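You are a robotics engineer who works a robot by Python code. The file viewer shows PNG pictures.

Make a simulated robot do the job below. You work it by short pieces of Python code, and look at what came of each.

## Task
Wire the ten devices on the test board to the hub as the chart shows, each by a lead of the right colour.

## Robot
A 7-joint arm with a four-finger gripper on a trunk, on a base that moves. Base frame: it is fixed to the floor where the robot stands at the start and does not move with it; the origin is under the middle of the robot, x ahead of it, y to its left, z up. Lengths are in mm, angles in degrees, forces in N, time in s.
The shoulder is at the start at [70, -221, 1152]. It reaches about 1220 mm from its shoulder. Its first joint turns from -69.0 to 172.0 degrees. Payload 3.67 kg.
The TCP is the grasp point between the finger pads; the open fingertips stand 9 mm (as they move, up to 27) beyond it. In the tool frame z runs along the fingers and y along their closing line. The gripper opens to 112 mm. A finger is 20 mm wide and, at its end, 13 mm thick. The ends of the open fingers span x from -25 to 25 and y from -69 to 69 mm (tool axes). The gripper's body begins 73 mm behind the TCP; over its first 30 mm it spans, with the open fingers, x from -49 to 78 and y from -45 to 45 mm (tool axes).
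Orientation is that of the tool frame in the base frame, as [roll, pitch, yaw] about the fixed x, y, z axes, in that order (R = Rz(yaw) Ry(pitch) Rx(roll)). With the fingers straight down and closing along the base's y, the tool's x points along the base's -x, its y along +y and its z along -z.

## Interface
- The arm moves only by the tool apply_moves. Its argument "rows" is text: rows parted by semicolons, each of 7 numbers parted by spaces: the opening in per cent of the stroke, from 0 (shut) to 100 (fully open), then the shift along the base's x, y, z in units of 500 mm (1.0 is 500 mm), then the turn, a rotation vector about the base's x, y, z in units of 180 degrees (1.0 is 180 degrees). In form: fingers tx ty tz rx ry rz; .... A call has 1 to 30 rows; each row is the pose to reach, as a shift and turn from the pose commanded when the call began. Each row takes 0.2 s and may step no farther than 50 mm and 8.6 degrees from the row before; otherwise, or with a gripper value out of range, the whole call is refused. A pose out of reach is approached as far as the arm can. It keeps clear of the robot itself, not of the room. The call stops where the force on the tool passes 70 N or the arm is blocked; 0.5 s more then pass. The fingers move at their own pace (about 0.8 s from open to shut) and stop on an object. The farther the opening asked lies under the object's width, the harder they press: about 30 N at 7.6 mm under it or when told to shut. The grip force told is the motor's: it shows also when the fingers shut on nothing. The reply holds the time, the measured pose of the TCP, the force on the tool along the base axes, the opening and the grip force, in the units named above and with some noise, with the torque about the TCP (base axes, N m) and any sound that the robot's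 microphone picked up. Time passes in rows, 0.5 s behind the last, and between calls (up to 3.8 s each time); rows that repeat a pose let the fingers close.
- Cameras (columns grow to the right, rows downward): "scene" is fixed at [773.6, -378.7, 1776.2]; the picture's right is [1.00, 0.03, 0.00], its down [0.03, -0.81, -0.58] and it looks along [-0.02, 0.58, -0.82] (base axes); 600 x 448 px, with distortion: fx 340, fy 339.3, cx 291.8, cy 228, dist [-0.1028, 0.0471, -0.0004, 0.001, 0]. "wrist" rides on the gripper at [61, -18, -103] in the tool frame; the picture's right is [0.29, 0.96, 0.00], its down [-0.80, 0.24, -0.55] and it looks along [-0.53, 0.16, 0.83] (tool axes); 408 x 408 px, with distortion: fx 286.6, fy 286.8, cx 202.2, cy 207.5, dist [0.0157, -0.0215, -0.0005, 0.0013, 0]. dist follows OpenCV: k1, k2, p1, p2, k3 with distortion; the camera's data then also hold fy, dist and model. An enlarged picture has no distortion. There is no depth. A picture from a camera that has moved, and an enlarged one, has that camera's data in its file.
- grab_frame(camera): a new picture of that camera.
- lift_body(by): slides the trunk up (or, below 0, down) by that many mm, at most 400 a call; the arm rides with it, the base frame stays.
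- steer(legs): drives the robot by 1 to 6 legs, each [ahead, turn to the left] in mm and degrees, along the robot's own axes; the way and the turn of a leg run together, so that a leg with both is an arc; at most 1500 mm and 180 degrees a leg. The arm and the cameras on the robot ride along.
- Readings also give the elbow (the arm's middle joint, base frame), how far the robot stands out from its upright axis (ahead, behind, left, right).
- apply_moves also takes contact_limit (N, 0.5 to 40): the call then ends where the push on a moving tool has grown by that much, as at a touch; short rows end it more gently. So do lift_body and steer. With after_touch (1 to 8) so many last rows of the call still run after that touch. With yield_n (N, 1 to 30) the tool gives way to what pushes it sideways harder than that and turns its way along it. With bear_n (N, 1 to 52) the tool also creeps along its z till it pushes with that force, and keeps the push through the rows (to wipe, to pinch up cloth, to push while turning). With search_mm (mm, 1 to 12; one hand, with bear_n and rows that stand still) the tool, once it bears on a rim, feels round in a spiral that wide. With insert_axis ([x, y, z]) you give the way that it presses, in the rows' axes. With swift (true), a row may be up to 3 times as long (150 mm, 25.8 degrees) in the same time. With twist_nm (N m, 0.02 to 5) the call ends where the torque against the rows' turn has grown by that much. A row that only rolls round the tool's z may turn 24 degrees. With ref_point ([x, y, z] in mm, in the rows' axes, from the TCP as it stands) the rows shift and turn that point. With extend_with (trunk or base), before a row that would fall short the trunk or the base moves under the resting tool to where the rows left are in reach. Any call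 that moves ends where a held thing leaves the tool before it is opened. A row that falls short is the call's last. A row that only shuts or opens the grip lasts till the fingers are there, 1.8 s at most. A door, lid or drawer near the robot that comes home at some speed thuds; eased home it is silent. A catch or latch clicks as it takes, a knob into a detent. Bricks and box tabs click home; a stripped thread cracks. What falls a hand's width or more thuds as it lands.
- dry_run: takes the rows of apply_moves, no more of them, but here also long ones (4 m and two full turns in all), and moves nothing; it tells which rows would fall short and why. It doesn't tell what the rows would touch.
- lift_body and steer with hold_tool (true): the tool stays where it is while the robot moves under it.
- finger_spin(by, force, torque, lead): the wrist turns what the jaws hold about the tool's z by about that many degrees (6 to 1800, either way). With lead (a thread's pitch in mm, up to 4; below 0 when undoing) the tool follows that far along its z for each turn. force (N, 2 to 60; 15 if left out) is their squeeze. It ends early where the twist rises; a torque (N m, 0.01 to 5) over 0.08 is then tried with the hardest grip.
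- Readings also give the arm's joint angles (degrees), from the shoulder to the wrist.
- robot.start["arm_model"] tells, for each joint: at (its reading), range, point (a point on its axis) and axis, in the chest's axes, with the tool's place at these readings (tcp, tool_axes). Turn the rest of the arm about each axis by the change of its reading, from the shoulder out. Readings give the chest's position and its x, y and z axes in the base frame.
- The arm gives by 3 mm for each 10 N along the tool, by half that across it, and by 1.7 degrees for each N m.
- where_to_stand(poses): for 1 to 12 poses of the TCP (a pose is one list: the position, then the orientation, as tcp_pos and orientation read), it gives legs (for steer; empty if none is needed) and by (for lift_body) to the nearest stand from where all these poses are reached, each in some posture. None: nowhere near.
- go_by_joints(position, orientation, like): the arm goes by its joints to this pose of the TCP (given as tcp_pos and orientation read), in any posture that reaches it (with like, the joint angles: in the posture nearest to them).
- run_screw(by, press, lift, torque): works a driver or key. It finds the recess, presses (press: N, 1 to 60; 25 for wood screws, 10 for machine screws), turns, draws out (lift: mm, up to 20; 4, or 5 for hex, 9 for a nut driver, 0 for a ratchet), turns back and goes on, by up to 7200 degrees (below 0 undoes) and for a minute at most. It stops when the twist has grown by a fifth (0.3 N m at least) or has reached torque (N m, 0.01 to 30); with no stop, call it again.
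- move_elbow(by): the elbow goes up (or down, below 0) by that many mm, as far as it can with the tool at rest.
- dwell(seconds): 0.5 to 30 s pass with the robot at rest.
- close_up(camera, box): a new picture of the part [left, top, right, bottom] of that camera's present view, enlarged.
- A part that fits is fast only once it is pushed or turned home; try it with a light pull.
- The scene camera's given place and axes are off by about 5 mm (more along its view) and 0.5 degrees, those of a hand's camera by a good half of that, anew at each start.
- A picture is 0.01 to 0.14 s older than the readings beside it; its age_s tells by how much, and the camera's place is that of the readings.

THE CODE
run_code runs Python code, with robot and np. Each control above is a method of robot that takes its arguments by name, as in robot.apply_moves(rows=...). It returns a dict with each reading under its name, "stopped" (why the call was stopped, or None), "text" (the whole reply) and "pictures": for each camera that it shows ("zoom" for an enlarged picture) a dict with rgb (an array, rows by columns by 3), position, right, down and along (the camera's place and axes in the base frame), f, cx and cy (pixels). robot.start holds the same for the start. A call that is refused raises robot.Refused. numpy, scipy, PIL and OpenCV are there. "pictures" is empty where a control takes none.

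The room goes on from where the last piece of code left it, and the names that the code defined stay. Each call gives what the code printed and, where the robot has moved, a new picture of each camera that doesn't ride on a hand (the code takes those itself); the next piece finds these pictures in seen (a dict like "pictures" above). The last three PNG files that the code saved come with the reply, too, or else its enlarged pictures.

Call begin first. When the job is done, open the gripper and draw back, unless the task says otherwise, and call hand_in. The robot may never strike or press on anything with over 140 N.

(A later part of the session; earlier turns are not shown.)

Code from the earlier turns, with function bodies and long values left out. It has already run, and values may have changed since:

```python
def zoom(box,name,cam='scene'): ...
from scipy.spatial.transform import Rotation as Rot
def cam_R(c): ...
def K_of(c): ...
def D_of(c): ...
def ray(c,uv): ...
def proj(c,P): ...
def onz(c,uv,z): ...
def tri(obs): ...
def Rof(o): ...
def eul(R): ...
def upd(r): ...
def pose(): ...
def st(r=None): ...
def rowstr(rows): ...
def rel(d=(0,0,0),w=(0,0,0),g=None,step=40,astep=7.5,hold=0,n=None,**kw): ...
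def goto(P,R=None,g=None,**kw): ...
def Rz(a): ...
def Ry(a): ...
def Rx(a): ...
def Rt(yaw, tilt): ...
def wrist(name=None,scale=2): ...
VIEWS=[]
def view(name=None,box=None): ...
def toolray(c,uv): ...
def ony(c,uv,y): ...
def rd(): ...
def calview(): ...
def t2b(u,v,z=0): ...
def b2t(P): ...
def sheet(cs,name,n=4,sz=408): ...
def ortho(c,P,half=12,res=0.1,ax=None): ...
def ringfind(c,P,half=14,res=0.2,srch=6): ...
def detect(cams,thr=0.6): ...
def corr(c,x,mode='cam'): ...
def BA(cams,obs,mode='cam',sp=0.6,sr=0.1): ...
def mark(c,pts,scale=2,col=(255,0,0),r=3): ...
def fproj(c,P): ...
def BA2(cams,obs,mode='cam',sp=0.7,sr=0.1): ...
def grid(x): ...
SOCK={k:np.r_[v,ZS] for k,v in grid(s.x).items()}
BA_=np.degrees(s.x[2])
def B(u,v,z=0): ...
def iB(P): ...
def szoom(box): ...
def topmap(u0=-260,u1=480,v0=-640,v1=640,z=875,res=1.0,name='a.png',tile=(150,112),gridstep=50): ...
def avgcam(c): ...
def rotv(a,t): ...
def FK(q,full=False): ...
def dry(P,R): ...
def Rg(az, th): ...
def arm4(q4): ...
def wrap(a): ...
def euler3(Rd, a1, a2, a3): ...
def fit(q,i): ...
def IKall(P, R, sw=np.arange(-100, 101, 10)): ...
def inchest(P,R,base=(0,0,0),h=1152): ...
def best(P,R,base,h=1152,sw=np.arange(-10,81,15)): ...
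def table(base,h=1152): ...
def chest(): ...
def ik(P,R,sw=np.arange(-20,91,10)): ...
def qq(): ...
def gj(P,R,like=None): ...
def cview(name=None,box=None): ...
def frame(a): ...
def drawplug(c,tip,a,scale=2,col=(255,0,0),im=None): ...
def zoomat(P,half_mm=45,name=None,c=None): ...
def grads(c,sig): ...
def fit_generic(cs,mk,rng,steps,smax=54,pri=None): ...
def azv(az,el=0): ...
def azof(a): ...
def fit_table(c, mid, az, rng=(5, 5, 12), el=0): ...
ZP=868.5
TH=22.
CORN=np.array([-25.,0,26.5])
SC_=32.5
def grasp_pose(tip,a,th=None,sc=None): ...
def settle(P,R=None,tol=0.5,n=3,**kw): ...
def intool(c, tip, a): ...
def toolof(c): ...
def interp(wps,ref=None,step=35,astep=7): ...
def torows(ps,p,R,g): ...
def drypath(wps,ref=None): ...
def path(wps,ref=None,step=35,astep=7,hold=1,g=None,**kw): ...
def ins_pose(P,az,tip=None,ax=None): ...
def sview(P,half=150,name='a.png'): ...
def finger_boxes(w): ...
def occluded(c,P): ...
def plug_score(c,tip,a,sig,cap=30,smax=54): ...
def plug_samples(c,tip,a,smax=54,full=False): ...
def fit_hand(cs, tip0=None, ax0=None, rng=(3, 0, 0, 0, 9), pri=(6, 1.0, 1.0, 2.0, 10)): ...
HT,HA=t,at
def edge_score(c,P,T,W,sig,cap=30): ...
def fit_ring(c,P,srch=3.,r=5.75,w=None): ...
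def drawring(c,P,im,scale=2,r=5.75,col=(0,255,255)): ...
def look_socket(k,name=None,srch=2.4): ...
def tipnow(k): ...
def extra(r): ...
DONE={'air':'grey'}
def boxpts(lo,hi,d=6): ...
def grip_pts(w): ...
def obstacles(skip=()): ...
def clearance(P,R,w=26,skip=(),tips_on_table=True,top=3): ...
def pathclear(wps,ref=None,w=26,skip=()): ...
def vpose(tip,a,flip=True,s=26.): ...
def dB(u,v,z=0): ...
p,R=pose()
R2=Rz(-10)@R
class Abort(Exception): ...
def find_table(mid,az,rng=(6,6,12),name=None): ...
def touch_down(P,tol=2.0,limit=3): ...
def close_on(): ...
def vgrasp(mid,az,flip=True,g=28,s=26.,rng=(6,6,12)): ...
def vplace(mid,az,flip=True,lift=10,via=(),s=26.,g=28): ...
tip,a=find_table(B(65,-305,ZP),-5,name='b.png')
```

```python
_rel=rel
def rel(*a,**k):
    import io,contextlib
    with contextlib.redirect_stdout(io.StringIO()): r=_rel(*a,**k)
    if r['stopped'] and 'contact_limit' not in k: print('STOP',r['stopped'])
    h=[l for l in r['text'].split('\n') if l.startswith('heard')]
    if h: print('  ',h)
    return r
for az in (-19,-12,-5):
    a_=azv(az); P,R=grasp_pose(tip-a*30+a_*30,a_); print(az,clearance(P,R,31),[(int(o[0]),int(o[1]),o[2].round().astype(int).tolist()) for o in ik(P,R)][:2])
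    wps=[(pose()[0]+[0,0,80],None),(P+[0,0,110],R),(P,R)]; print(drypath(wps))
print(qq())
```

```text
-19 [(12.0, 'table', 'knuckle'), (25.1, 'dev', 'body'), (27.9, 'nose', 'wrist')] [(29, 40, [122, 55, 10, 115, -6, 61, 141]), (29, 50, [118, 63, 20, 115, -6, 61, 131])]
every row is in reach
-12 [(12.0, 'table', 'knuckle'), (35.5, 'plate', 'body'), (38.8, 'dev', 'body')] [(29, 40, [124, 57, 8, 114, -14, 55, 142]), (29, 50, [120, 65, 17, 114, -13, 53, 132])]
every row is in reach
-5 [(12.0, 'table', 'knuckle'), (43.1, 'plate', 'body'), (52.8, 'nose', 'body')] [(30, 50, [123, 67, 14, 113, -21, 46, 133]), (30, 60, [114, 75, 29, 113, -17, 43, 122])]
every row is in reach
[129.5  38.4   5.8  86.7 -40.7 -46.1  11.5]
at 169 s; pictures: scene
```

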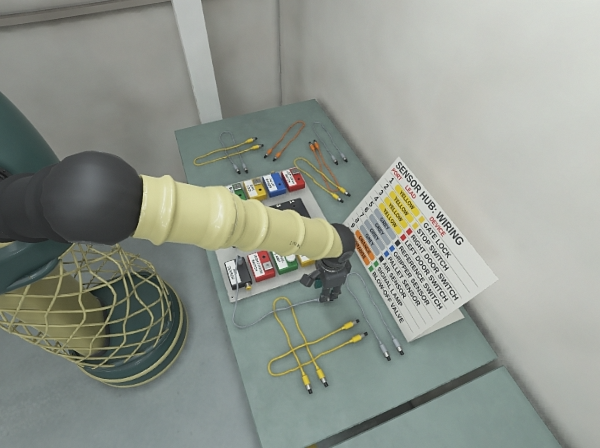

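```python
def jpath(q1,n=16):
    c,Rc=chest(); out=[]; qa=qq()
    for t in np.linspace(0,1,n):
        p,R=FK(qa+(q1-qa)*t); out.append((c+Rc@p,Rc@R))
    return out
def pick_q(Pg,R,Ph,flip=None,swmax=70):
    # posture for the hover Ph that goes with the best posture at the goal Pg
    sg=[o for o in ik(Pg,R) if o[1]<=swmax and (flip is None or (o[2][5]>0)==flip)]; sh=ik(Ph,R); best=None
    for o in sg:
        for h in sh:
            if h[1]==o[1] and np.abs(h[2]-o[2]).max()<50:
                cost=-min(o[0],h[0]+5,30)+0.03*np.abs(h[2]-qq()).sum()+0.08*abs(o[1]-30)
                if best is None or cost<best[0]: best=(cost,h[2],o[0],o[1])
    if best is None: raise Abort('no posture')
    return best[1],best[2],best[3]
def goj(P,R,q):
    ps=jpath(q); cl=min(clearance(p,Rm,35)[0] for p,Rm in ps); zmin=min(p[2] for p,_ in ps)
    a,b=ps[0][0],ps[-1][0]; d=(b-a)/max(1e-6,np.linalg.norm(b-a)); dev=max(np.linalg.norm((p-a)-d*np.clip((p-a)@d,0,np.linalg.norm(b-a))) for p,_ in ps)
    print('  joint path: clear',cl,'zmin %.0f dev %.0f'%(zmin,dev),q.round())
    if cl[0]<45 or dev>180 or zmin<min(a[2],b[2])-45: raise Abort('joint path')
    r=gj(P,R,q)
    if r['stopped']: raise Abort('gj stopped')
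def lgrasp(mid,az,g=28,th=None,daz=0,rng=(6,6,12),hover=150,flip=None,sc=None):
    global HT,HA
    a=azv(az); tip=np.array(mid)+a*25
    def gp(tip,a):
        a2=Rz(daz)@a; return grasp_pose(tip-a*30+a2*30,a2,th,sc)
    P,R=gp(tip,a); cl=clearance(P,R,g*1.12); print('  clear',cl)
    if cl[0][0]<1: raise Abort('clearance')
    p,R0=pose()
    if np.degrees(Rot.from_matrix(R@R0.T).magnitude())>25 or np.linalg.norm((p-P)[:2])>80:
        q,m,sw=pick_q(P,R,P+[0,0,hover],flip); print('  margin %.0f swivel %d'%(m,sw))
        if p[2]<1040: path([(np.r_[p[:2],1040],R0)],g=g)
        goj(P+[0,0,hover],R,q)
    path([(P+[0,0,30],R)],g=g,step=25,hold=2)
    tip,a=find_table(mid,az,rng,'a.png'); P,R=gp(tip,a); cl=clearance(P,R,g*1.12)
    if cl[0][0]<1: print(cl); raise Abort('clearance')
    settle(P+[0,0,16],R,tol=1,n=2); settle(P+[0,0,6],R,tol=1,n=2,step=4)
    touch_down(P); close_on()
    rel((0,0,25),step=8,hold=2)
    t=np.radians(th or TH); HA=np.array([np.sin(t),0,np.cos(t)]); HT=CORN+np.array([np.cos(t),0,-np.sin(t)])*7.0+HA*(sc or SC_)
    hand('b.png')
def hand(name=None,rng=(3,0,0,0,9)):
    global HT,HA
    p,R=pose(); c=zoomat(p+R@(HT-HA*25),38)
    t,at,s,x,tip,a=fit_hand(c,HT,HA,rng); print('  in hand',t,'pitch %.1f yaw %.1f score %.2f'%(np.degrees(np.arctan2(at[0],at[2])),np.degrees(at[1]),s),x)
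    if name: drawplug(c,tip,a).save(name)
    if s<0.28: raise Abort('hand fit')
    HT,HA=t,at
lgrasp(tip-a*25,azof(a)); print(qq())
```

```text
clear [(12.0, 'table', 'knuckle'), (25.3, 'dev', 'body'), (28.0, 'nose', 'wrist')]
  margin 29 swivel 40
  joint path: clear (67.2, 'button', 'tip') zmin 1016 dev 89 [145.  51.  -1. 121.   5.  54. 136.]
  plug [  84.89 -318.77] az -18.8 score 0.47 [ 0.09 -0.73  0.06]
  touch [-0.38 -0.1  -0.01] True
  grip 14.5 30.2
  in hand [-5.08  0.34 56.93] pitch 22.3 yaw 0.1 score 0.32 [ 3.18 -0.14  0.26 -0.11  0.31]
[126.1  54.1   7.6 116.4  -4.7  61.1 141.4]
at 183 s; pictures: scene, a.png, b.png
```

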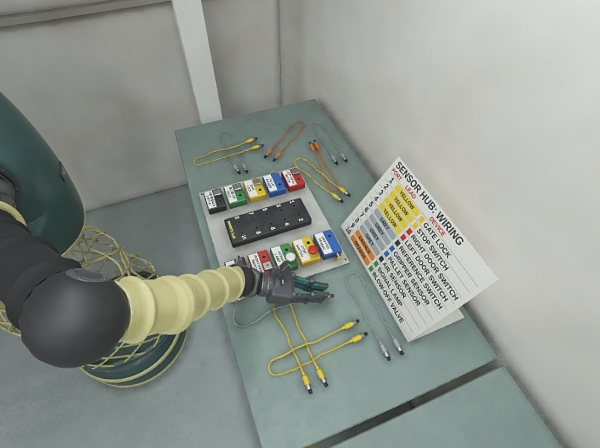

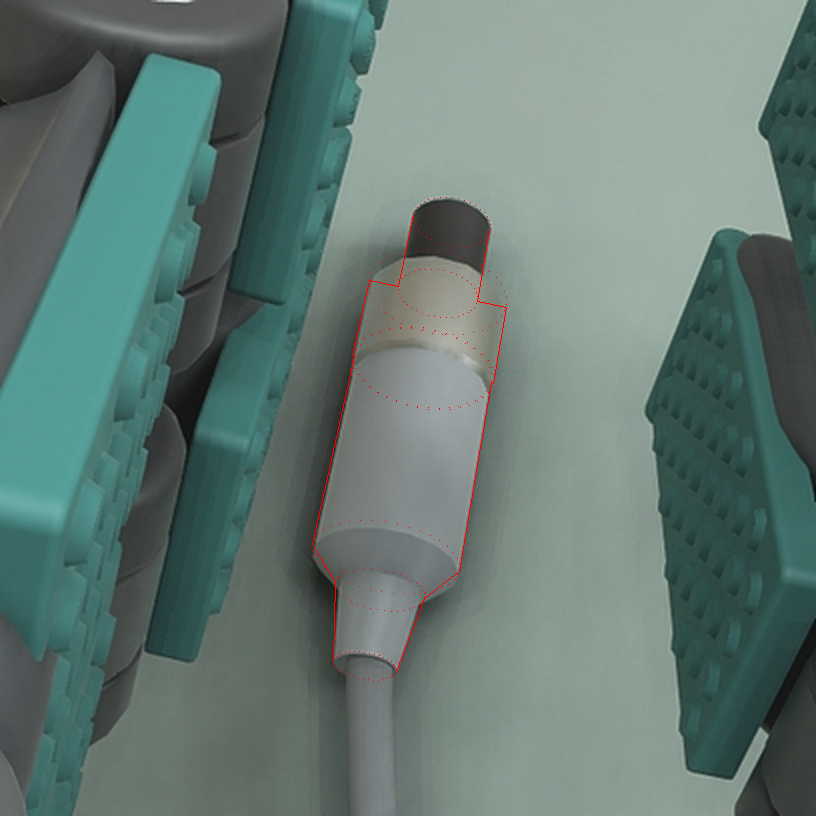

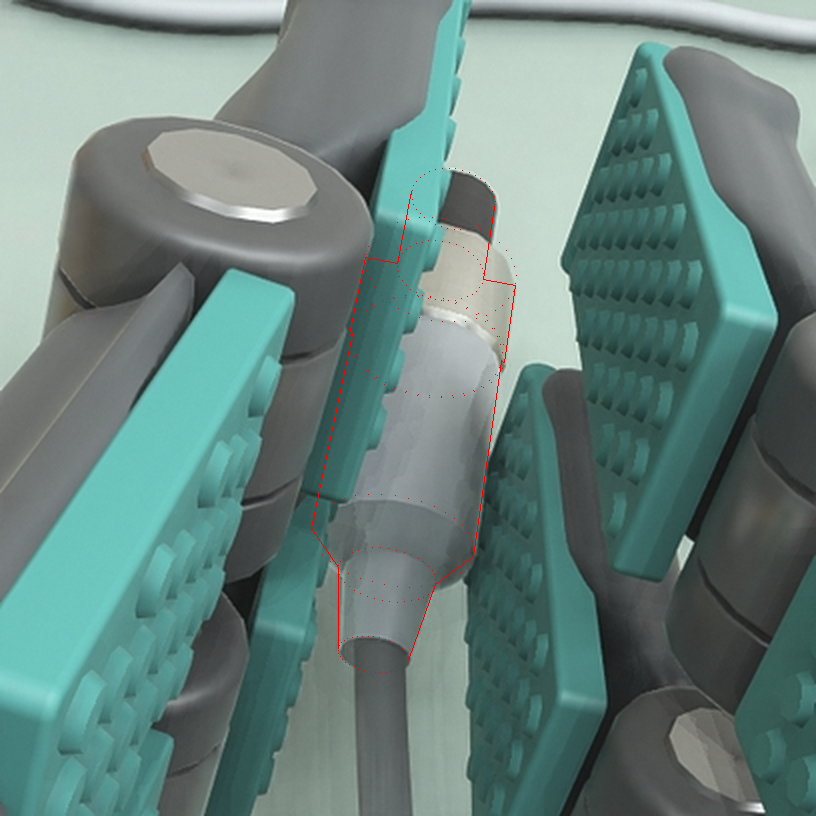

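```python
SC_=30.5
def carry(k,az,via=(),h=32,go=True,step=25):
    p,R=pose(); wps=[(p+[0,0,45],R)]
    for v in via:
        wps.append(ins_pose(B(*v[:3]),v[3],HT,HA) if len(v)==4 else v)
    wps+=[ins_pose(SOCK[k]+[0,0,max(h,62)],az,HT,HA),ins_pose(SOCK[k]+[0,0,h],az,HT,HA)]
    d=drypath(wps,HT); cl=pathclear(wps,HT,15); cf=clearance(*ins_pose(SOCK[k]-[0,0,10],az,HT,HA),25,top=4)
    print('  ',d,'| path',cl,'| final',cf)
    if not go: return
    if 'every row' not in d or cl[0]<5 or cf[0][0]<0.5: raise Abort('carry')
    r=path(wps,HT,step=step,astep=5,hold=2); print('  q',qq(),'F',r['force'])
    if r['stopped']: raise Abort('carry stopped')
    if np.linalg.norm(pose()[0]-wps[-1][0])>8: raise Abort('carry short')
def align(k,az,name='a.png'):
    hand()
    P,R=ins_pose(SOCK[k]+[0,0,22],az,HT,HA); goto(P,R,step=8,hold=2)
    for h in (12,8,6,6):
        Q,s,v,tip,a,c=look_socket(k,name); off=tip-Q; print('  ring',(Q-SOCK[k])[:2],'s %.2f vis %.2f'%(s,v),'tip',off)
        if s<0.3: raise Abort('ring not seen')
        if off[2]<8 and np.linalg.norm(off[:2])<0.7: return
        rel(Q+[0,0,h]-tip,step=4,hold=2)
    Q,s,v,tip,a,c=look_socket(k,name); print('  ring',(Q-SOCK[k])[:2],'s %.2f vis %.2f'%(s,v),'tip',tip-Q)
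def push(k):
    z0=tipnow(k)[2]
    r=rel((0,0,-(z0+13)),step=1.0,contact_limit=6); d=tipnow(k); print('  first contact',d,r['force'])
    if d[2]>-2.8: raise Abort('on the rim')
    snap='snap' in r['text']
    for i in range(8):
        r=rel((0,0,-2.5),step=1.25,hold=2); snap|='snap' in r['text']; F=r['mean force']; print('   push',tipnow(k),F)
        if F[2]>(14 if snap else 24): break
    if not snap: raise Abort('no snap')
    zb=tipnow(k)[2]
    for i in range(7):
        dz=min(4.,max(1.,(F[2]+4.2)*0.38)); r=rel((0,0,dz),step=1.5,hold=2); F=r['mean force']
        if F[2]<-3.2: break
    print('  pull',F,'rise %.1f'%(tipnow(k)[2]-zb))
    if F[2]>-3.2 or tipnow(k)[2]-zb>2: raise Abort('pull test')
    rel((0,0,-1.8),step=1)
def release(k,col,g=22,back=(40,10),up=80):
    rel(g=g,hold=3); DONE[k]=col
    p,R=pose(); r=path([(p-R[:,2]*back[0]+[0,0,back[1]],R),(p-R[:,2]*(back[0]+10)+[0,0,up],R)],step=12); print('  out',r['force'],sorted(DONE))
carry('8',60,via=[(-30,-230,965,30)])
s1=sview(B(-60,-150,900),200,'b.png'); c=cview('c.png')
```

```text
every row is in reach | path (48.7, 'hub', 'tip') | final [(6.7, 'hub', 'tip'), (39.7, 'plate', 'tip'), (76.8, 'dev', 'tip'), (78.2, 'table', 'knuckle')]
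  q [135.  -13.6  -4.9 104.3  -5.9 -45.2 132.6] F [-0.4, 0.6, -0.2]
at 192 s; pictures: scene, b.png, c.png
```

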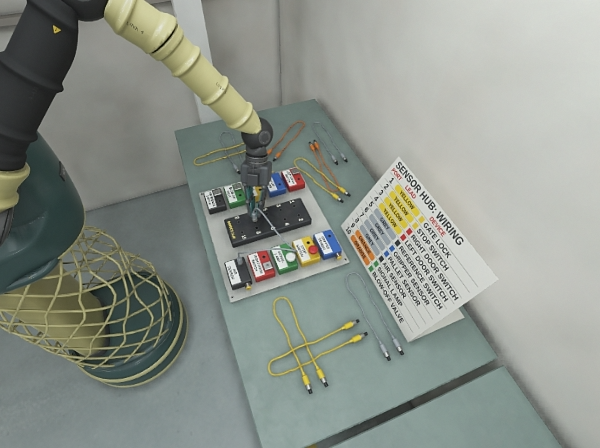

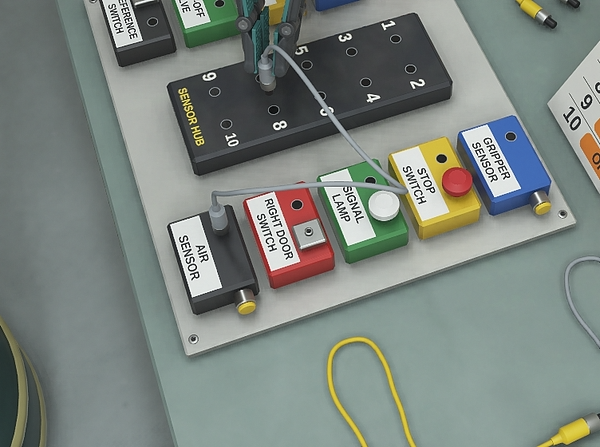

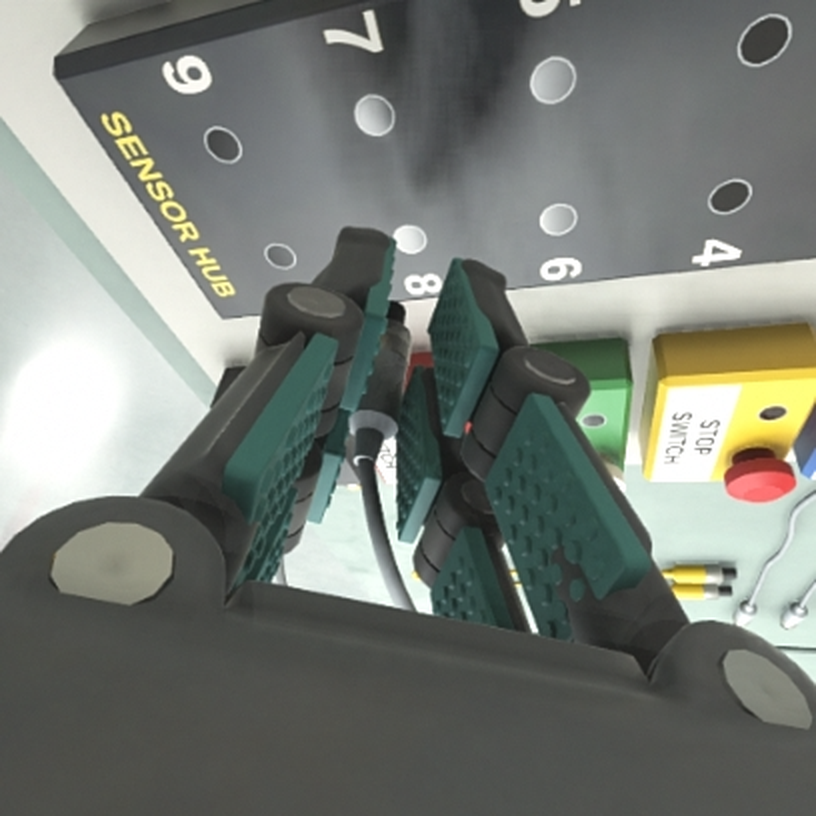

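```python
align('8',60); push('8'); release('8','grey')
s1=sview(B(-20,-120,900),200,'b.png'); c=cview('c.png')
```

```text
in hand [-5.42  0.72 57.11] pitch 22.0 yaw 0.6 score 0.41 [ 0.04 -0.21  0.08 -0.48 -0.26]
  ring [ 0.27 -0.04] s 0.58 vis 0.65 tip [-0.97  0.02 22.77]
  ring [-0.57 -0.39] s 0.64 vis 0.55 tip [ 0.66 -0.47 11.68]
  ring [ 0.38 -1.02] s 0.52 vis 0.48 tip [0.27 1.02 8.83]
  ring [ 1.05 -0.01] s 0.48 vis 0.48 tip [-0.68  0.63  5.42]
  ring [ 0.79 -1.03] s 0.51 vis 0.45 tip [ 0.4  -0.07  6.92]
  first contact [ 1.24 -1.13 -7.13] [-0.9, -1.0, 0.8]
   push [ 1.27 -1.01 -7.23] [-1.71, 0.2, 5.91]
   push [ 0.36 -0.57 -7.74] [-1.11, -0.37, 9.57]
   ['heard: snap']
   push [ 0.85  0.2  -9.94] [0.74, -1.35, 8.65]
   push [  0.93  -1.85 -12.15] [-1.33, -1.07, 12.19]
   push [  1.06  -1.84 -12.15] [-2.57, -1.62, 18.17]
  pull [-1.75, 0.4, -4.89] rise 0.3
  out [-0.2, -0.7, 0.5] ['8', 'air']
at 213 s; pictures: scene, a.png, b.png, c.png
```

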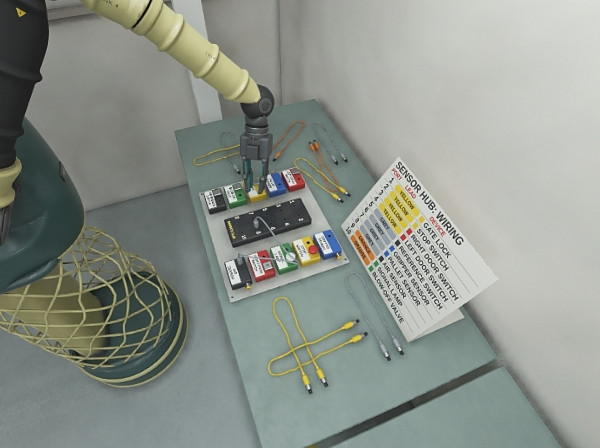

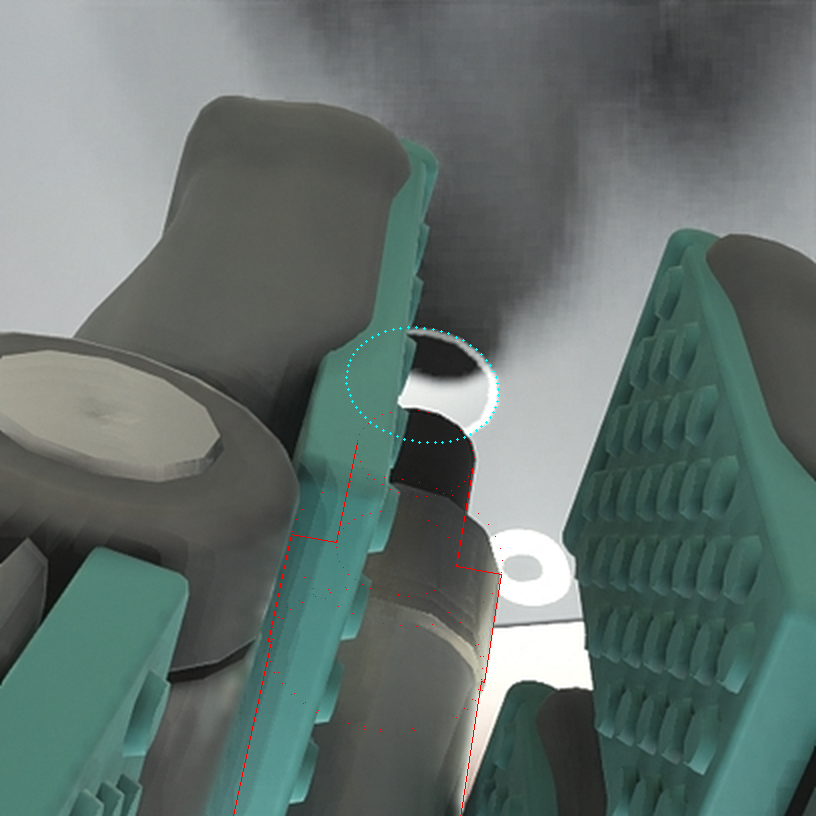

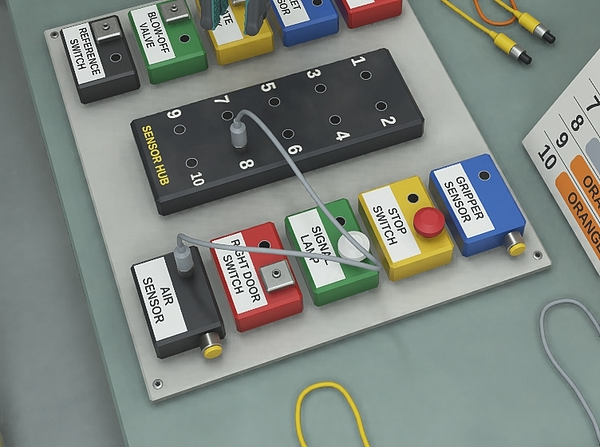

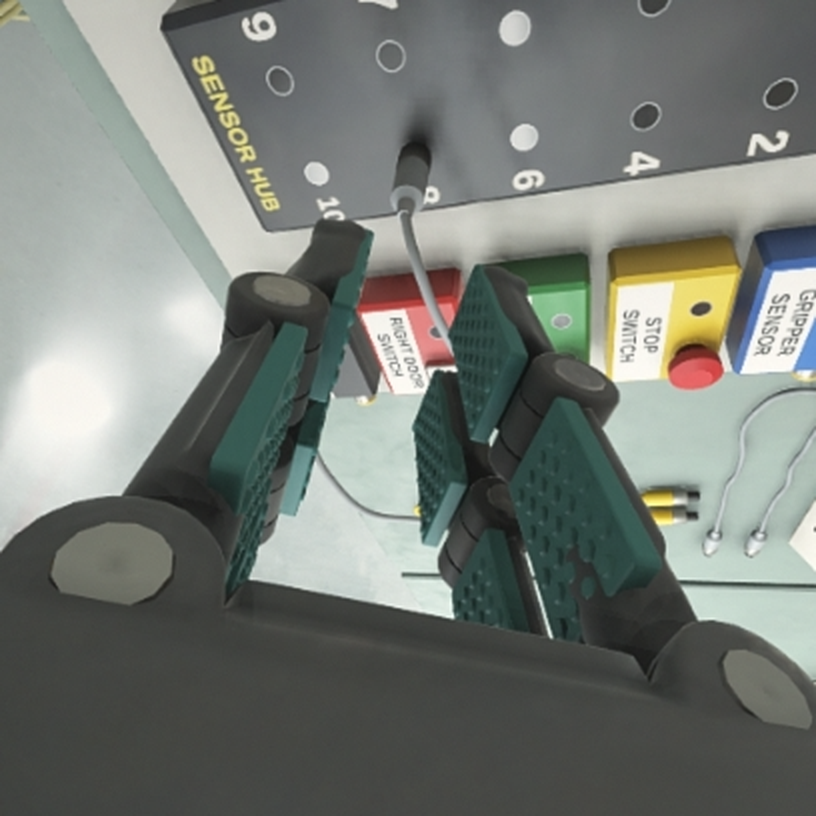

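```python
s1=sview(B(-50,-435,865),60,'a.png'); 
path([(B(-100,-60,1150),None)]); 
s2=sview(B(-30,395,865),70,'b.png'); s3=sview(B(265,110,865),90,'c.png')
```

```text
at 215 s; pictures: scene, a.png, b.png, c.png
```

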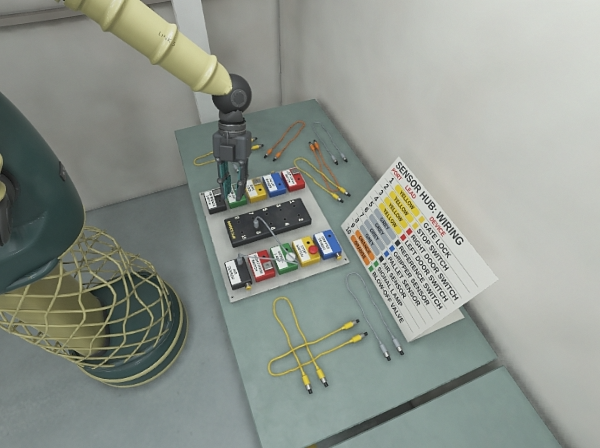

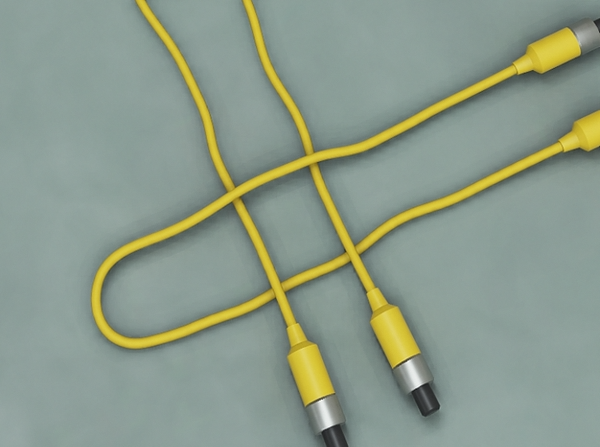

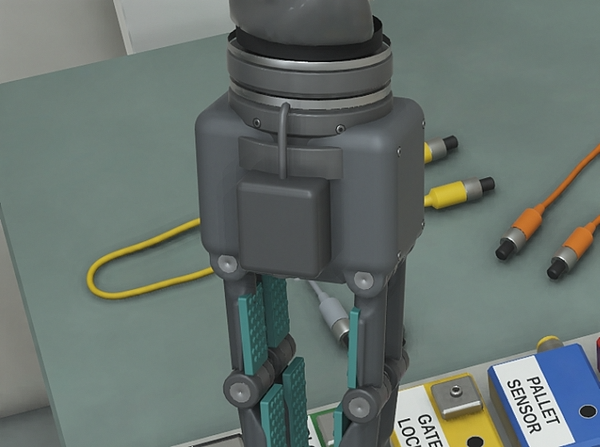

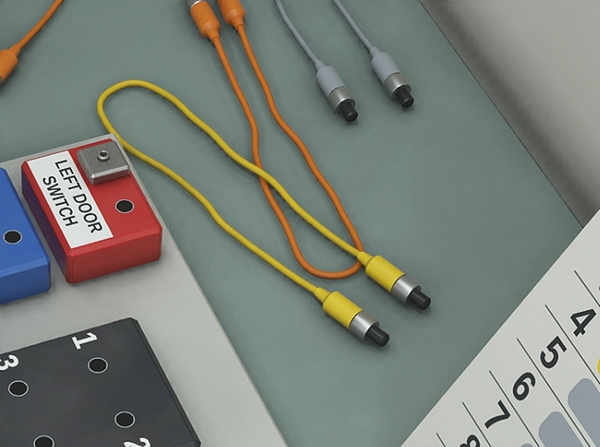

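```python
R=Rg(180,90+40); wps=[(B(-200,-130,1100),Rg(180,90)),(B(-230,-130,1030),R)]
print(drypath(wps),pathclear(wps)); 
path(wps,g=100,hold=2); st(); print(qq())
c=cview('a.png'); cz=zoomat(B(-40,-120,920),130,'b.png',c=c)
```

```text
would fall short: row 11, 12 (row 11: joint 4 at its end (1 is at the shoulder); short by 14.0 mm and 7.0 degrees; the last pose is in reach with the trunk moved by -300.0 mm; with extend_with the robot looks for a place from which the rows are in reach) (93.9, 'plugtop air', 'tip')
SHORT [5.62 3.05 9.07] rn about the tool's z of: [100.0, -320.0]
trunk travel left (down, up): [-688.0, 152.0]
robot x, y, heading: [-83.3, 182.4, 26.3]
stands out: [535.0, 280.0, 300.0, 529.0]
chest position: [-78.6, 181.6, 1239.4]
chest axes: [[0.8971, 0.4418, -0.0001], [-0.4418, 0.8971, 0.0004], [0.0002, -0.0004, 1.0]]
t 219.7 p [528.3, 91.4, 1062.4] o [180.0, 19.8, -156.9] F [0.5, -0.5, 0.1] T [0.01, -0.01, 0.01] w 112.3 gf 0.1 stop None
[167.   24.5 -10.9 143.8 -98.  -15.1  78.1]
at 220 s; pictures: scene, a.png, b.png
```

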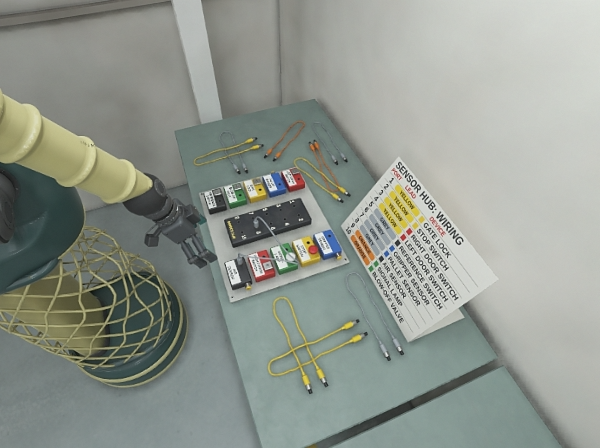

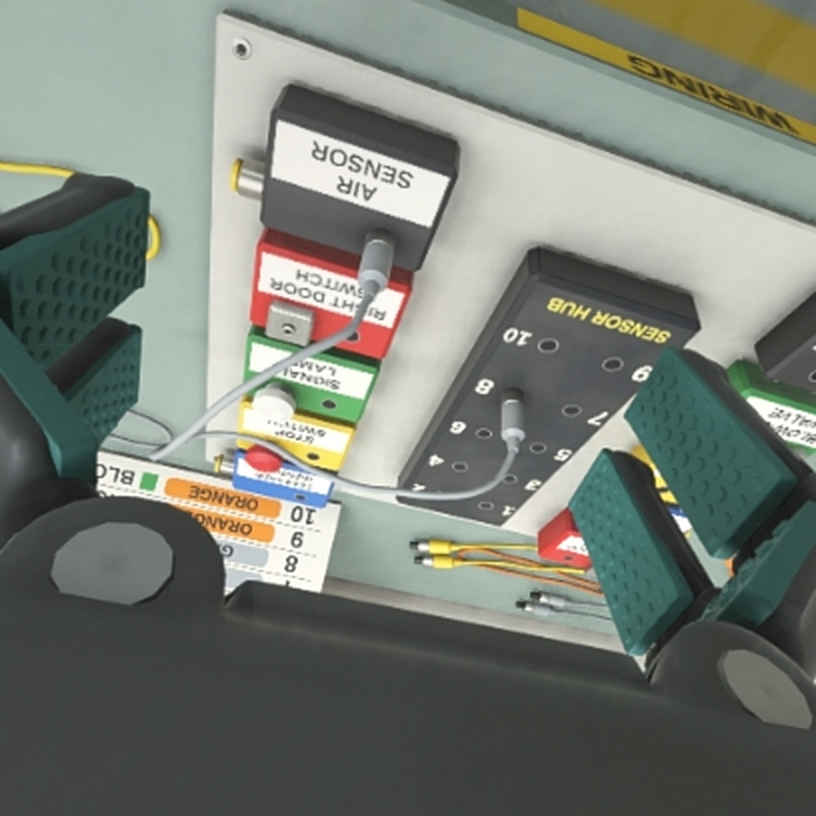

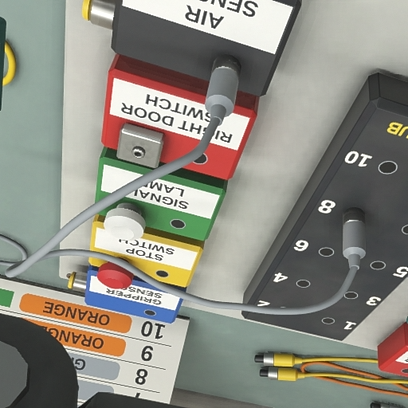

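```python
s1=sview(B(-20,-120,900),200,'b.png')
def tricurve(c1,pts1,c2,pts2):
    pts2=np.array(pts2,float); t=np.linspace(0,len(pts2)-1,200); Q=np.c_[np.interp(t,range(len(pts2)),pts2[:,0]),np.interp(t,range(len(pts2)),pts2[:,1])]
    for p in pts1:
        r=[tri([(c1,p),(c2,q)]) for q in Q]; P,e=min(r,key=lambda x:x[1][0]); print(p,iB(P).round(),e[0])
h=lambda L:[(x/2,y/2) for x,y in L]
tricurve(c,h([(372,290),(345,328),(300,357),(250,385),(200,425),(157,457)]),s1,[(183,250),(181,237),(200,242),(250,251),(300,257),(340,262),(378,268)])
tricurve(c,h([(514,450),(490,487),(430,497),(350,487),(290,457),(235,434),(190,440)]),s1,[(238,122),(240,112),(258,121),(275,145),(300,185),(330,225),(355,250),(378,268)])
```

```text
(186.0, 145.0) [-130. -130.  938.] 0.03
(172.5, 164.0) [  -5. -133.  843.] 0.01
(150.0, 178.5) [ -11. -158.  886.] 0.01
(125.0, 192.5) [ -61. -177.  957.] 0.0
(100.0, 212.5) [ -12. -203.  957.] 0.73
(78.5, 228.5) [-133. -190. 1048.] 1.38
(257.0, 225.0) [-44. -18. 943.] 0.02
(245.0, 243.5) [-46. -35. 973.] 0.78
(215.0, 248.5) [-34. -66. 982.] 0.14
(175.0, 243.5) [ -27. -111.  984.] 0.26
(145.0, 228.5) [ -16. -148.  967.] 0.06
(117.5, 217.0) [   1. -184.  950.] 0.15
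(95.0, 220.0) [   9. -209.  957.] 0.01
at 220 s; pictures: b.png
```

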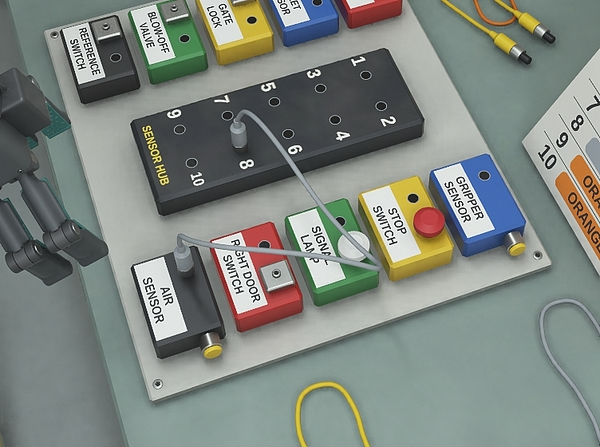

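```python
path([(B(-60,-250,1100),Rg(180,90))],g=28)
lgrasp(B(102,-405,ZP),3); print(qq())
```

```text
clear [(12.0, 'table', 'knuckle'), (109.9, 'chart', 'tip'), (145.9, 'plate', 'body')]
  margin 33 swivel 20
  joint path: clear (110.5, 'plugtop air', 'tip') zmin 1044 dev 110 [145.  43. -20. 105. 129. -37.   5.]
  plug [ 124.58 -402.94] az 4.2 score 0.49 [-2.34  0.37  1.16]
  touch [-0.49 -0.45 -0.21] True
  grip 14.8 30.1
  in hand [-5.54 -0.16 52.6 ] pitch 21.9 yaw -0.3 score 0.36 [ 0.99  1.32  0.01  0.27 -0.08]
[129.5  47.8 -12.2 100.  129.6 -44.1   1.3]
at 237 s; pictures: scene, a.png, b.png
```

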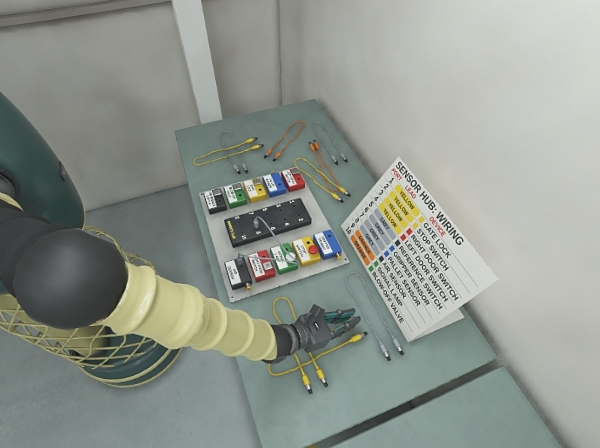

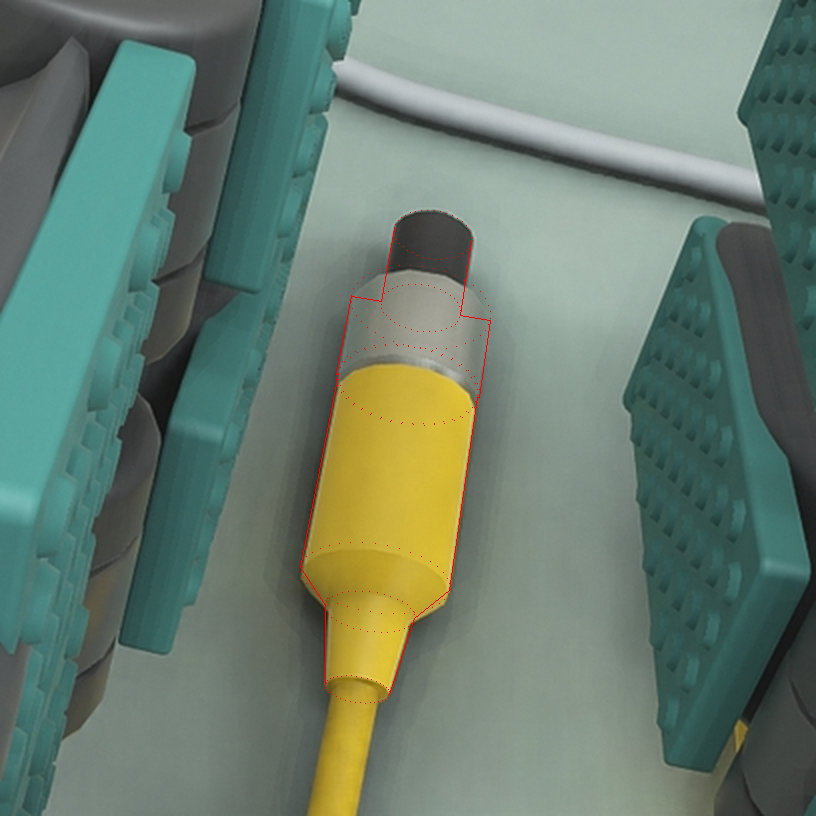

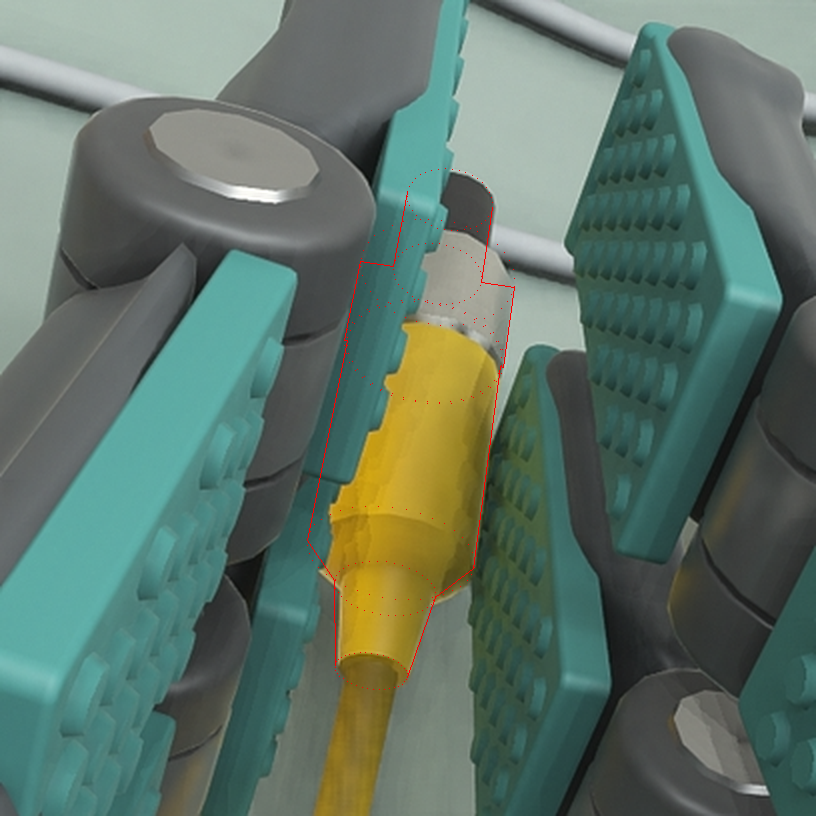

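```python
DM=dict(rt=4.3,s1=10.,rn=7.5,s2=20.,rb=7.25,s3=43.,r4=4.3,s4=46.,r5=3.0,s5=54.)
def plug_samples(c,tip,a,smax=54,full=False):
    D=DM; a=a/np.linalg.norm(a); v=c['position']-(tip-a*20); v/=np.linalg.norm(v); n=np.cross(a,v); n/=np.linalg.norm(n); m=np.cross(n,a)
    ca=a@v; sa=m@v; P=[];T=[];W=[]
    def side(s0,r0,s1,r1,k,w):
        t=np.linspace(0,1,k); s=s0+(s1-s0)*t; r=r0+(r1-r0)*t
        for sg in(1,-1):
            P.append(tip-np.outer(s,a)+sg*np.outer(r,n)); T.append(np.tile(-a*(s1-s0)+sg*n*(r1-r0),(len(s),1))/np.hypot(s1-s0,r1-r0)); W.append(np.full(len(s),w))
    def arc(s,r,t,w):
        t=np.radians(t); P.append(tip-a*s+r*(np.outer(np.cos(t),m)+np.outer(np.sin(t),n))); T.append(np.outer(-np.sin(t),m)+np.outer(np.cos(t),n)); W.append(np.full(len(t),w))
    hid=min(8,max(0,-ca/max(sa,.1))*6.1)
    side(.7,D['rt'],9.5-hid,D['rt'],6,1.5*(9.5-hid)/9); side(10.7,D['rn'],19.3,D['rn'],8,1.); side(21,D['rb'],42,D['rb'],16,1.); side(47,D['r4']-.16,53.5,D['r5']+.08,5,.9)
    near=np.linspace(-75,75,9); far=180+near
    arc(0,D['rt']-.1,near if ca<0 else far,2.)
    arc(D['s1'],D['rn'],np.linspace(-75,75,11),1.2)
    arc(D['s2'],D['rb'],np.linspace(-70,70,11),.8)
    if full:
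        arc(D['s3'],D['rb'],np.linspace(-70,70,11),.8); arc(D['s5'],D['r5'],np.linspace(-70,70,7),1.0); arc(D['s4'],D['r4'],np.linspace(-70,70,7),.6)
    return np.vstack(P),np.vstack(T),np.concatenate(W)
TV=[]
zs_=[avgcam(v) for v in VIEWS if 'dist' not in v]
cands=[(B(102,-405,ZP)+dB(-2.3,.4),4.2),(B(61.3,-310.5,ZP),-18.8),(B(71.8,-306,ZP),-8.1),(B(83.2,-257,ZP),-5.2),(B(85.4,-233.2,ZP),-5.1)]
for c in zs_:
    for mid,az in cands:
        uv=fproj(c,mid)[0]
        if np.abs(uv-204).max()<25 and c['f']/((mid-c['position'])@c['along'])>4 and toolof(c)[0][2]>905:
            c['full']=True; tip,a,s,x=fit_table(c,mid,az,(2.5,2.5,0))
            if s>0.38: TV.append((c,tip,a)); print(iB(tip),round(s,2))
for it in range(2):
    for k in DM:
        v0=DM[k]; G=v0+np.arange(-1.2,1.21,.1)*(1 if k[0]=='s' else .4); sc=[]
        for g in G:
            DM[k]=g; sc.append(np.mean([plug_score(c,t_,a_,0.9) for c,t_,a_ in TV]))
        DM[k]=float(G[np.argmax(sc)])
    TV=[(c,*fit_table(c,t_-a_*25,azof(a_),(0,0,0))[:2]) for c,t_,a_ in TV]
    print({k:round(v,2) for k,v in DM.items()})
```

```text
[  96.49 -309.61  868.5 ] 0.42
[  95.7  -309.43  868.5 ] 0.44
[ 109.85 -235.4   868.5 ] 0.44
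[ 108.13 -259.18  868.5 ] 0.44
[  85.1  -317.97  868.5 ] 0.44
[  84.7 -318.7  868.5] 0.44
[ 124.49 -402.98  868.5 ] 0.46
{'rt': 4.38, 's1': 10.5, 'rn': 7.38, 's2': 21.0, 'rb': 7.17, 's3': 43.0, 'r4': 3.94, 's4': 46.0, 'r5': 2.92, 's5': 54.0}
{'rt': 4.38, 's1': 10.5, 'rn': 7.38, 's2': 22.2, 'rb': 7.13, 's3': 43.1, 'r4': 3.98, 's4': 46.1, 'r5': 2.88, 's5': 54.0}
at 237 s; pictures: none, as the robot has not moved
```

```python
DM['s2']=21.
PROF=[(0,4.38),(10.5,4.38),(10.5,7.38),(21,7.38),(21,7.15),(43.1,7.15),(46.1,4.0),(54,2.9)]
def nominal(th=None,sc=None):
    t=np.radians(th or TH); A=np.array([np.sin(t),0,np.cos(t)]); return CORN+np.array([np.cos(t),0,-np.sin(t)])*7.1+A*((sc or SC_)+2)+[0,.3,0],A
NOM=nominal()
def hand(name=None,rng=(4,0,0,0,9),pri=(8,0.4,0.5,1.5,6)):
    global HT,HA
    p,R=pose(); c=zoomat(p+R@(NOM[0]-NOM[1]*25),38)
    t,at,s,x,tip,a=fit_hand(c,NOM[0],NOM[1],rng,pri); print('  in hand',t,'pitch %.1f yaw %.1f score %.2f'%(np.degrees(np.arctan2(at[0],at[2])),np.degrees(at[1]),s),x)
    if name: drawplug(c,tip,a).save(name)
    if s<0.26: raise Abort('hand fit')
    HT,HA=t,at
hand('a.png'); hand(pri=(8,3,3,3,10)); hand()
for az in (60,90,120,150): print(az); carry('right',az,via=[(10,-330,990,az/2),(-60,-190,1000,az)],go=False)
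```

```text
in hand [-6.21  0.05 53.45] pitch 21.7 yaw -0.1 score 0.38 [-0.48  0.4  -0.16  0.14 -0.28]
  in hand [-5.93 -0.06 52.64] pitch 21.3 yaw -0.3 score 0.40 [-1.11  1.21 -0.18  0.3  -0.69]
  in hand [-6.2   0.05 53.43] pitch 21.8 yaw -0.1 score 0.38 [-0.49  0.4  -0.16  0.14 -0.25]
60
   every row is in reach | path (45.6, 'dev', 'tip') | final [(3.6, 'dev', 'tip'), (16.4, 'key', 'tip'), (28.2, 'hub', 'tip'), (32.2, 'lamp', 'tip')]
90
   every row is in reach | path (48.1, 'plugtop air', 'tip') | final [(10.1, 'dev', 'tip'), (20.2, 'key', 'tip'), (32.5, 'lamp', 'tip'), (33.5, 'plugtop air', 'knuckle')]
120
   every row is in reach | path (33.3, 'plug air', 'tip') | final [(3.5, 'dev', 'tip'), (15.1, 'key', 'tip'), (18.3, 'plug air', 'knuckle'), (22.3, 'plugtop air', 'knuckle')]
150
   every row is in reach | path (21.0, 'plugtop air', 'tip') | final [(0.4, 'plugtop air', 'knuckle'), (1.6, 'plug air', 'knuckle'), (3.4, 'dev', 'tip'), (10.1, 'key', 'tip')]
at 237 s; pictures: scene, a.png
```

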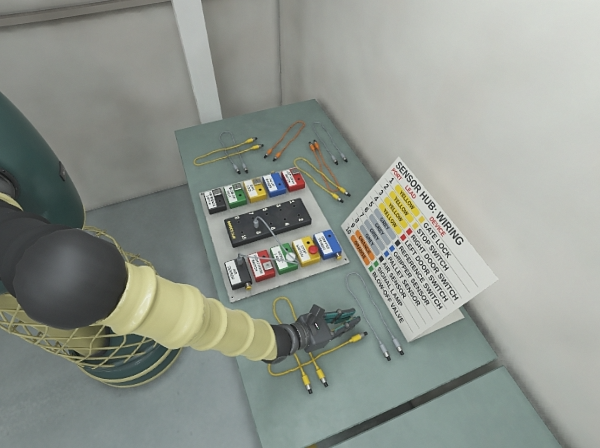

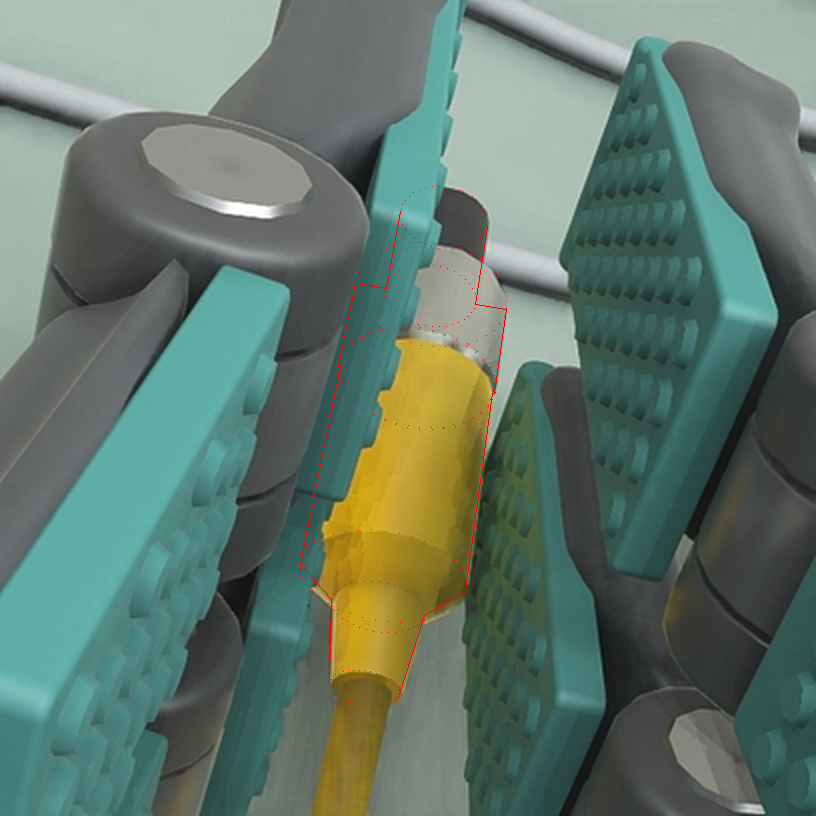

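```python
carry('right',105,via=[(30,-330,975,30),(-50,-200,1000,95),(-60,-135,1000,105)],step=15)
s1=sview(B(-20,-300,880),260,'a.png'); c=cview('b.png')
```

```text
every row is in reach | path (42.7, 'plug air', 'tip') | final [(7.3, 'dev', 'tip'), (17.4, 'key', 'tip'), (28.1, 'plug air', 'knuckle'), (30.0, 'plugtop air', 'knuckle')]
  q [136.4  31.6  18.9 119.4  95.2  55.9 -37.8] F [0.5, -0.2, -0.2]
at 249 s; pictures: scene, a.png, b.png
```

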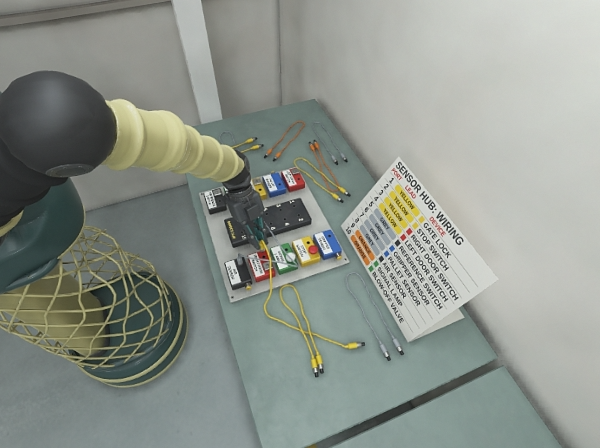

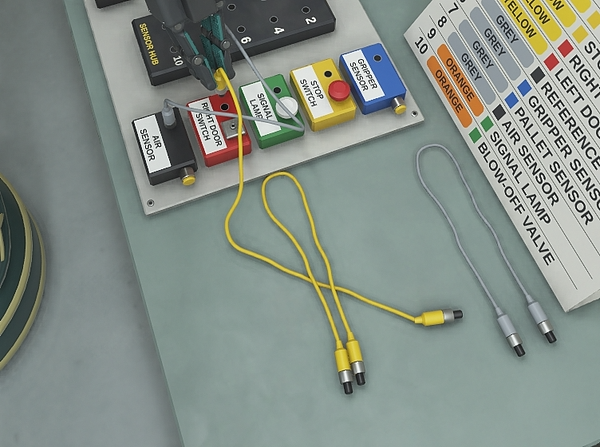

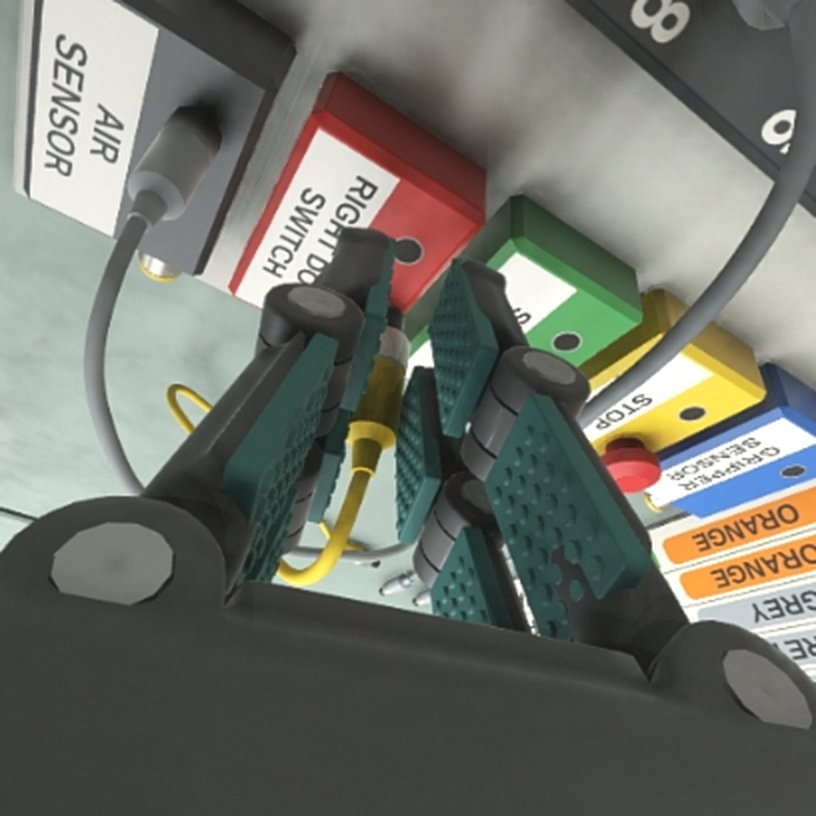

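```python
align('right',105); push('right'); release('right','yellow',up=110)
s1=sview(B(-20,-300,880),260,'b.png'); c=cview('c.png')
```

```text
in hand [-5.96  0.05 53.47] pitch 22.4 yaw -0.1 score 0.42 [-0.36  0.2  -0.16  0.15  0.4 ]
  ring [ 0.47 -0.11] s 0.64 vis 0.60 tip [-0.81 -0.32 23.04]
  ring [ 1.1  -0.54] s 0.64 vis 0.47 tip [-0.98  1.12 12.96]
  ring [0.3  0.11] s 0.57 vis 0.53 tip [ 0.13 -1.56  7.14]
  ring [ 0.21 -0.45] s 0.48 vis 0.50 tip [-0.58  0.21  6.86]
  first contact [-0.65  0.95 -4.47] [-0.7, -0.6, 0.5]
   push [-0.45  0.96 -4.49] [-0.41, -2.23, 5.5]
   push [-0.25  0.96 -6.09] [-0.54, -1.24, 8.91]
   ['heard: snap']
   push [ 0.25  1.11 -8.84] [-2.41, -1.43, 8.73]
   push [ -0.99   0.33 -10.49] [-0.73, -1.66, 9.91]
   push [ -0.96   0.37 -10.49] [-2.63, -1.78, 12.64]
   push [ -0.64   0.31 -10.56] [-2.29, -2.9, 20.47]
  pull [-3.32, 1.79, -3.99] rise -0.0
  out [0.5, 0.2, -0.1] ['8', 'air', 'right']
at 271 s; pictures: scene, a.png, b.png, c.png
```

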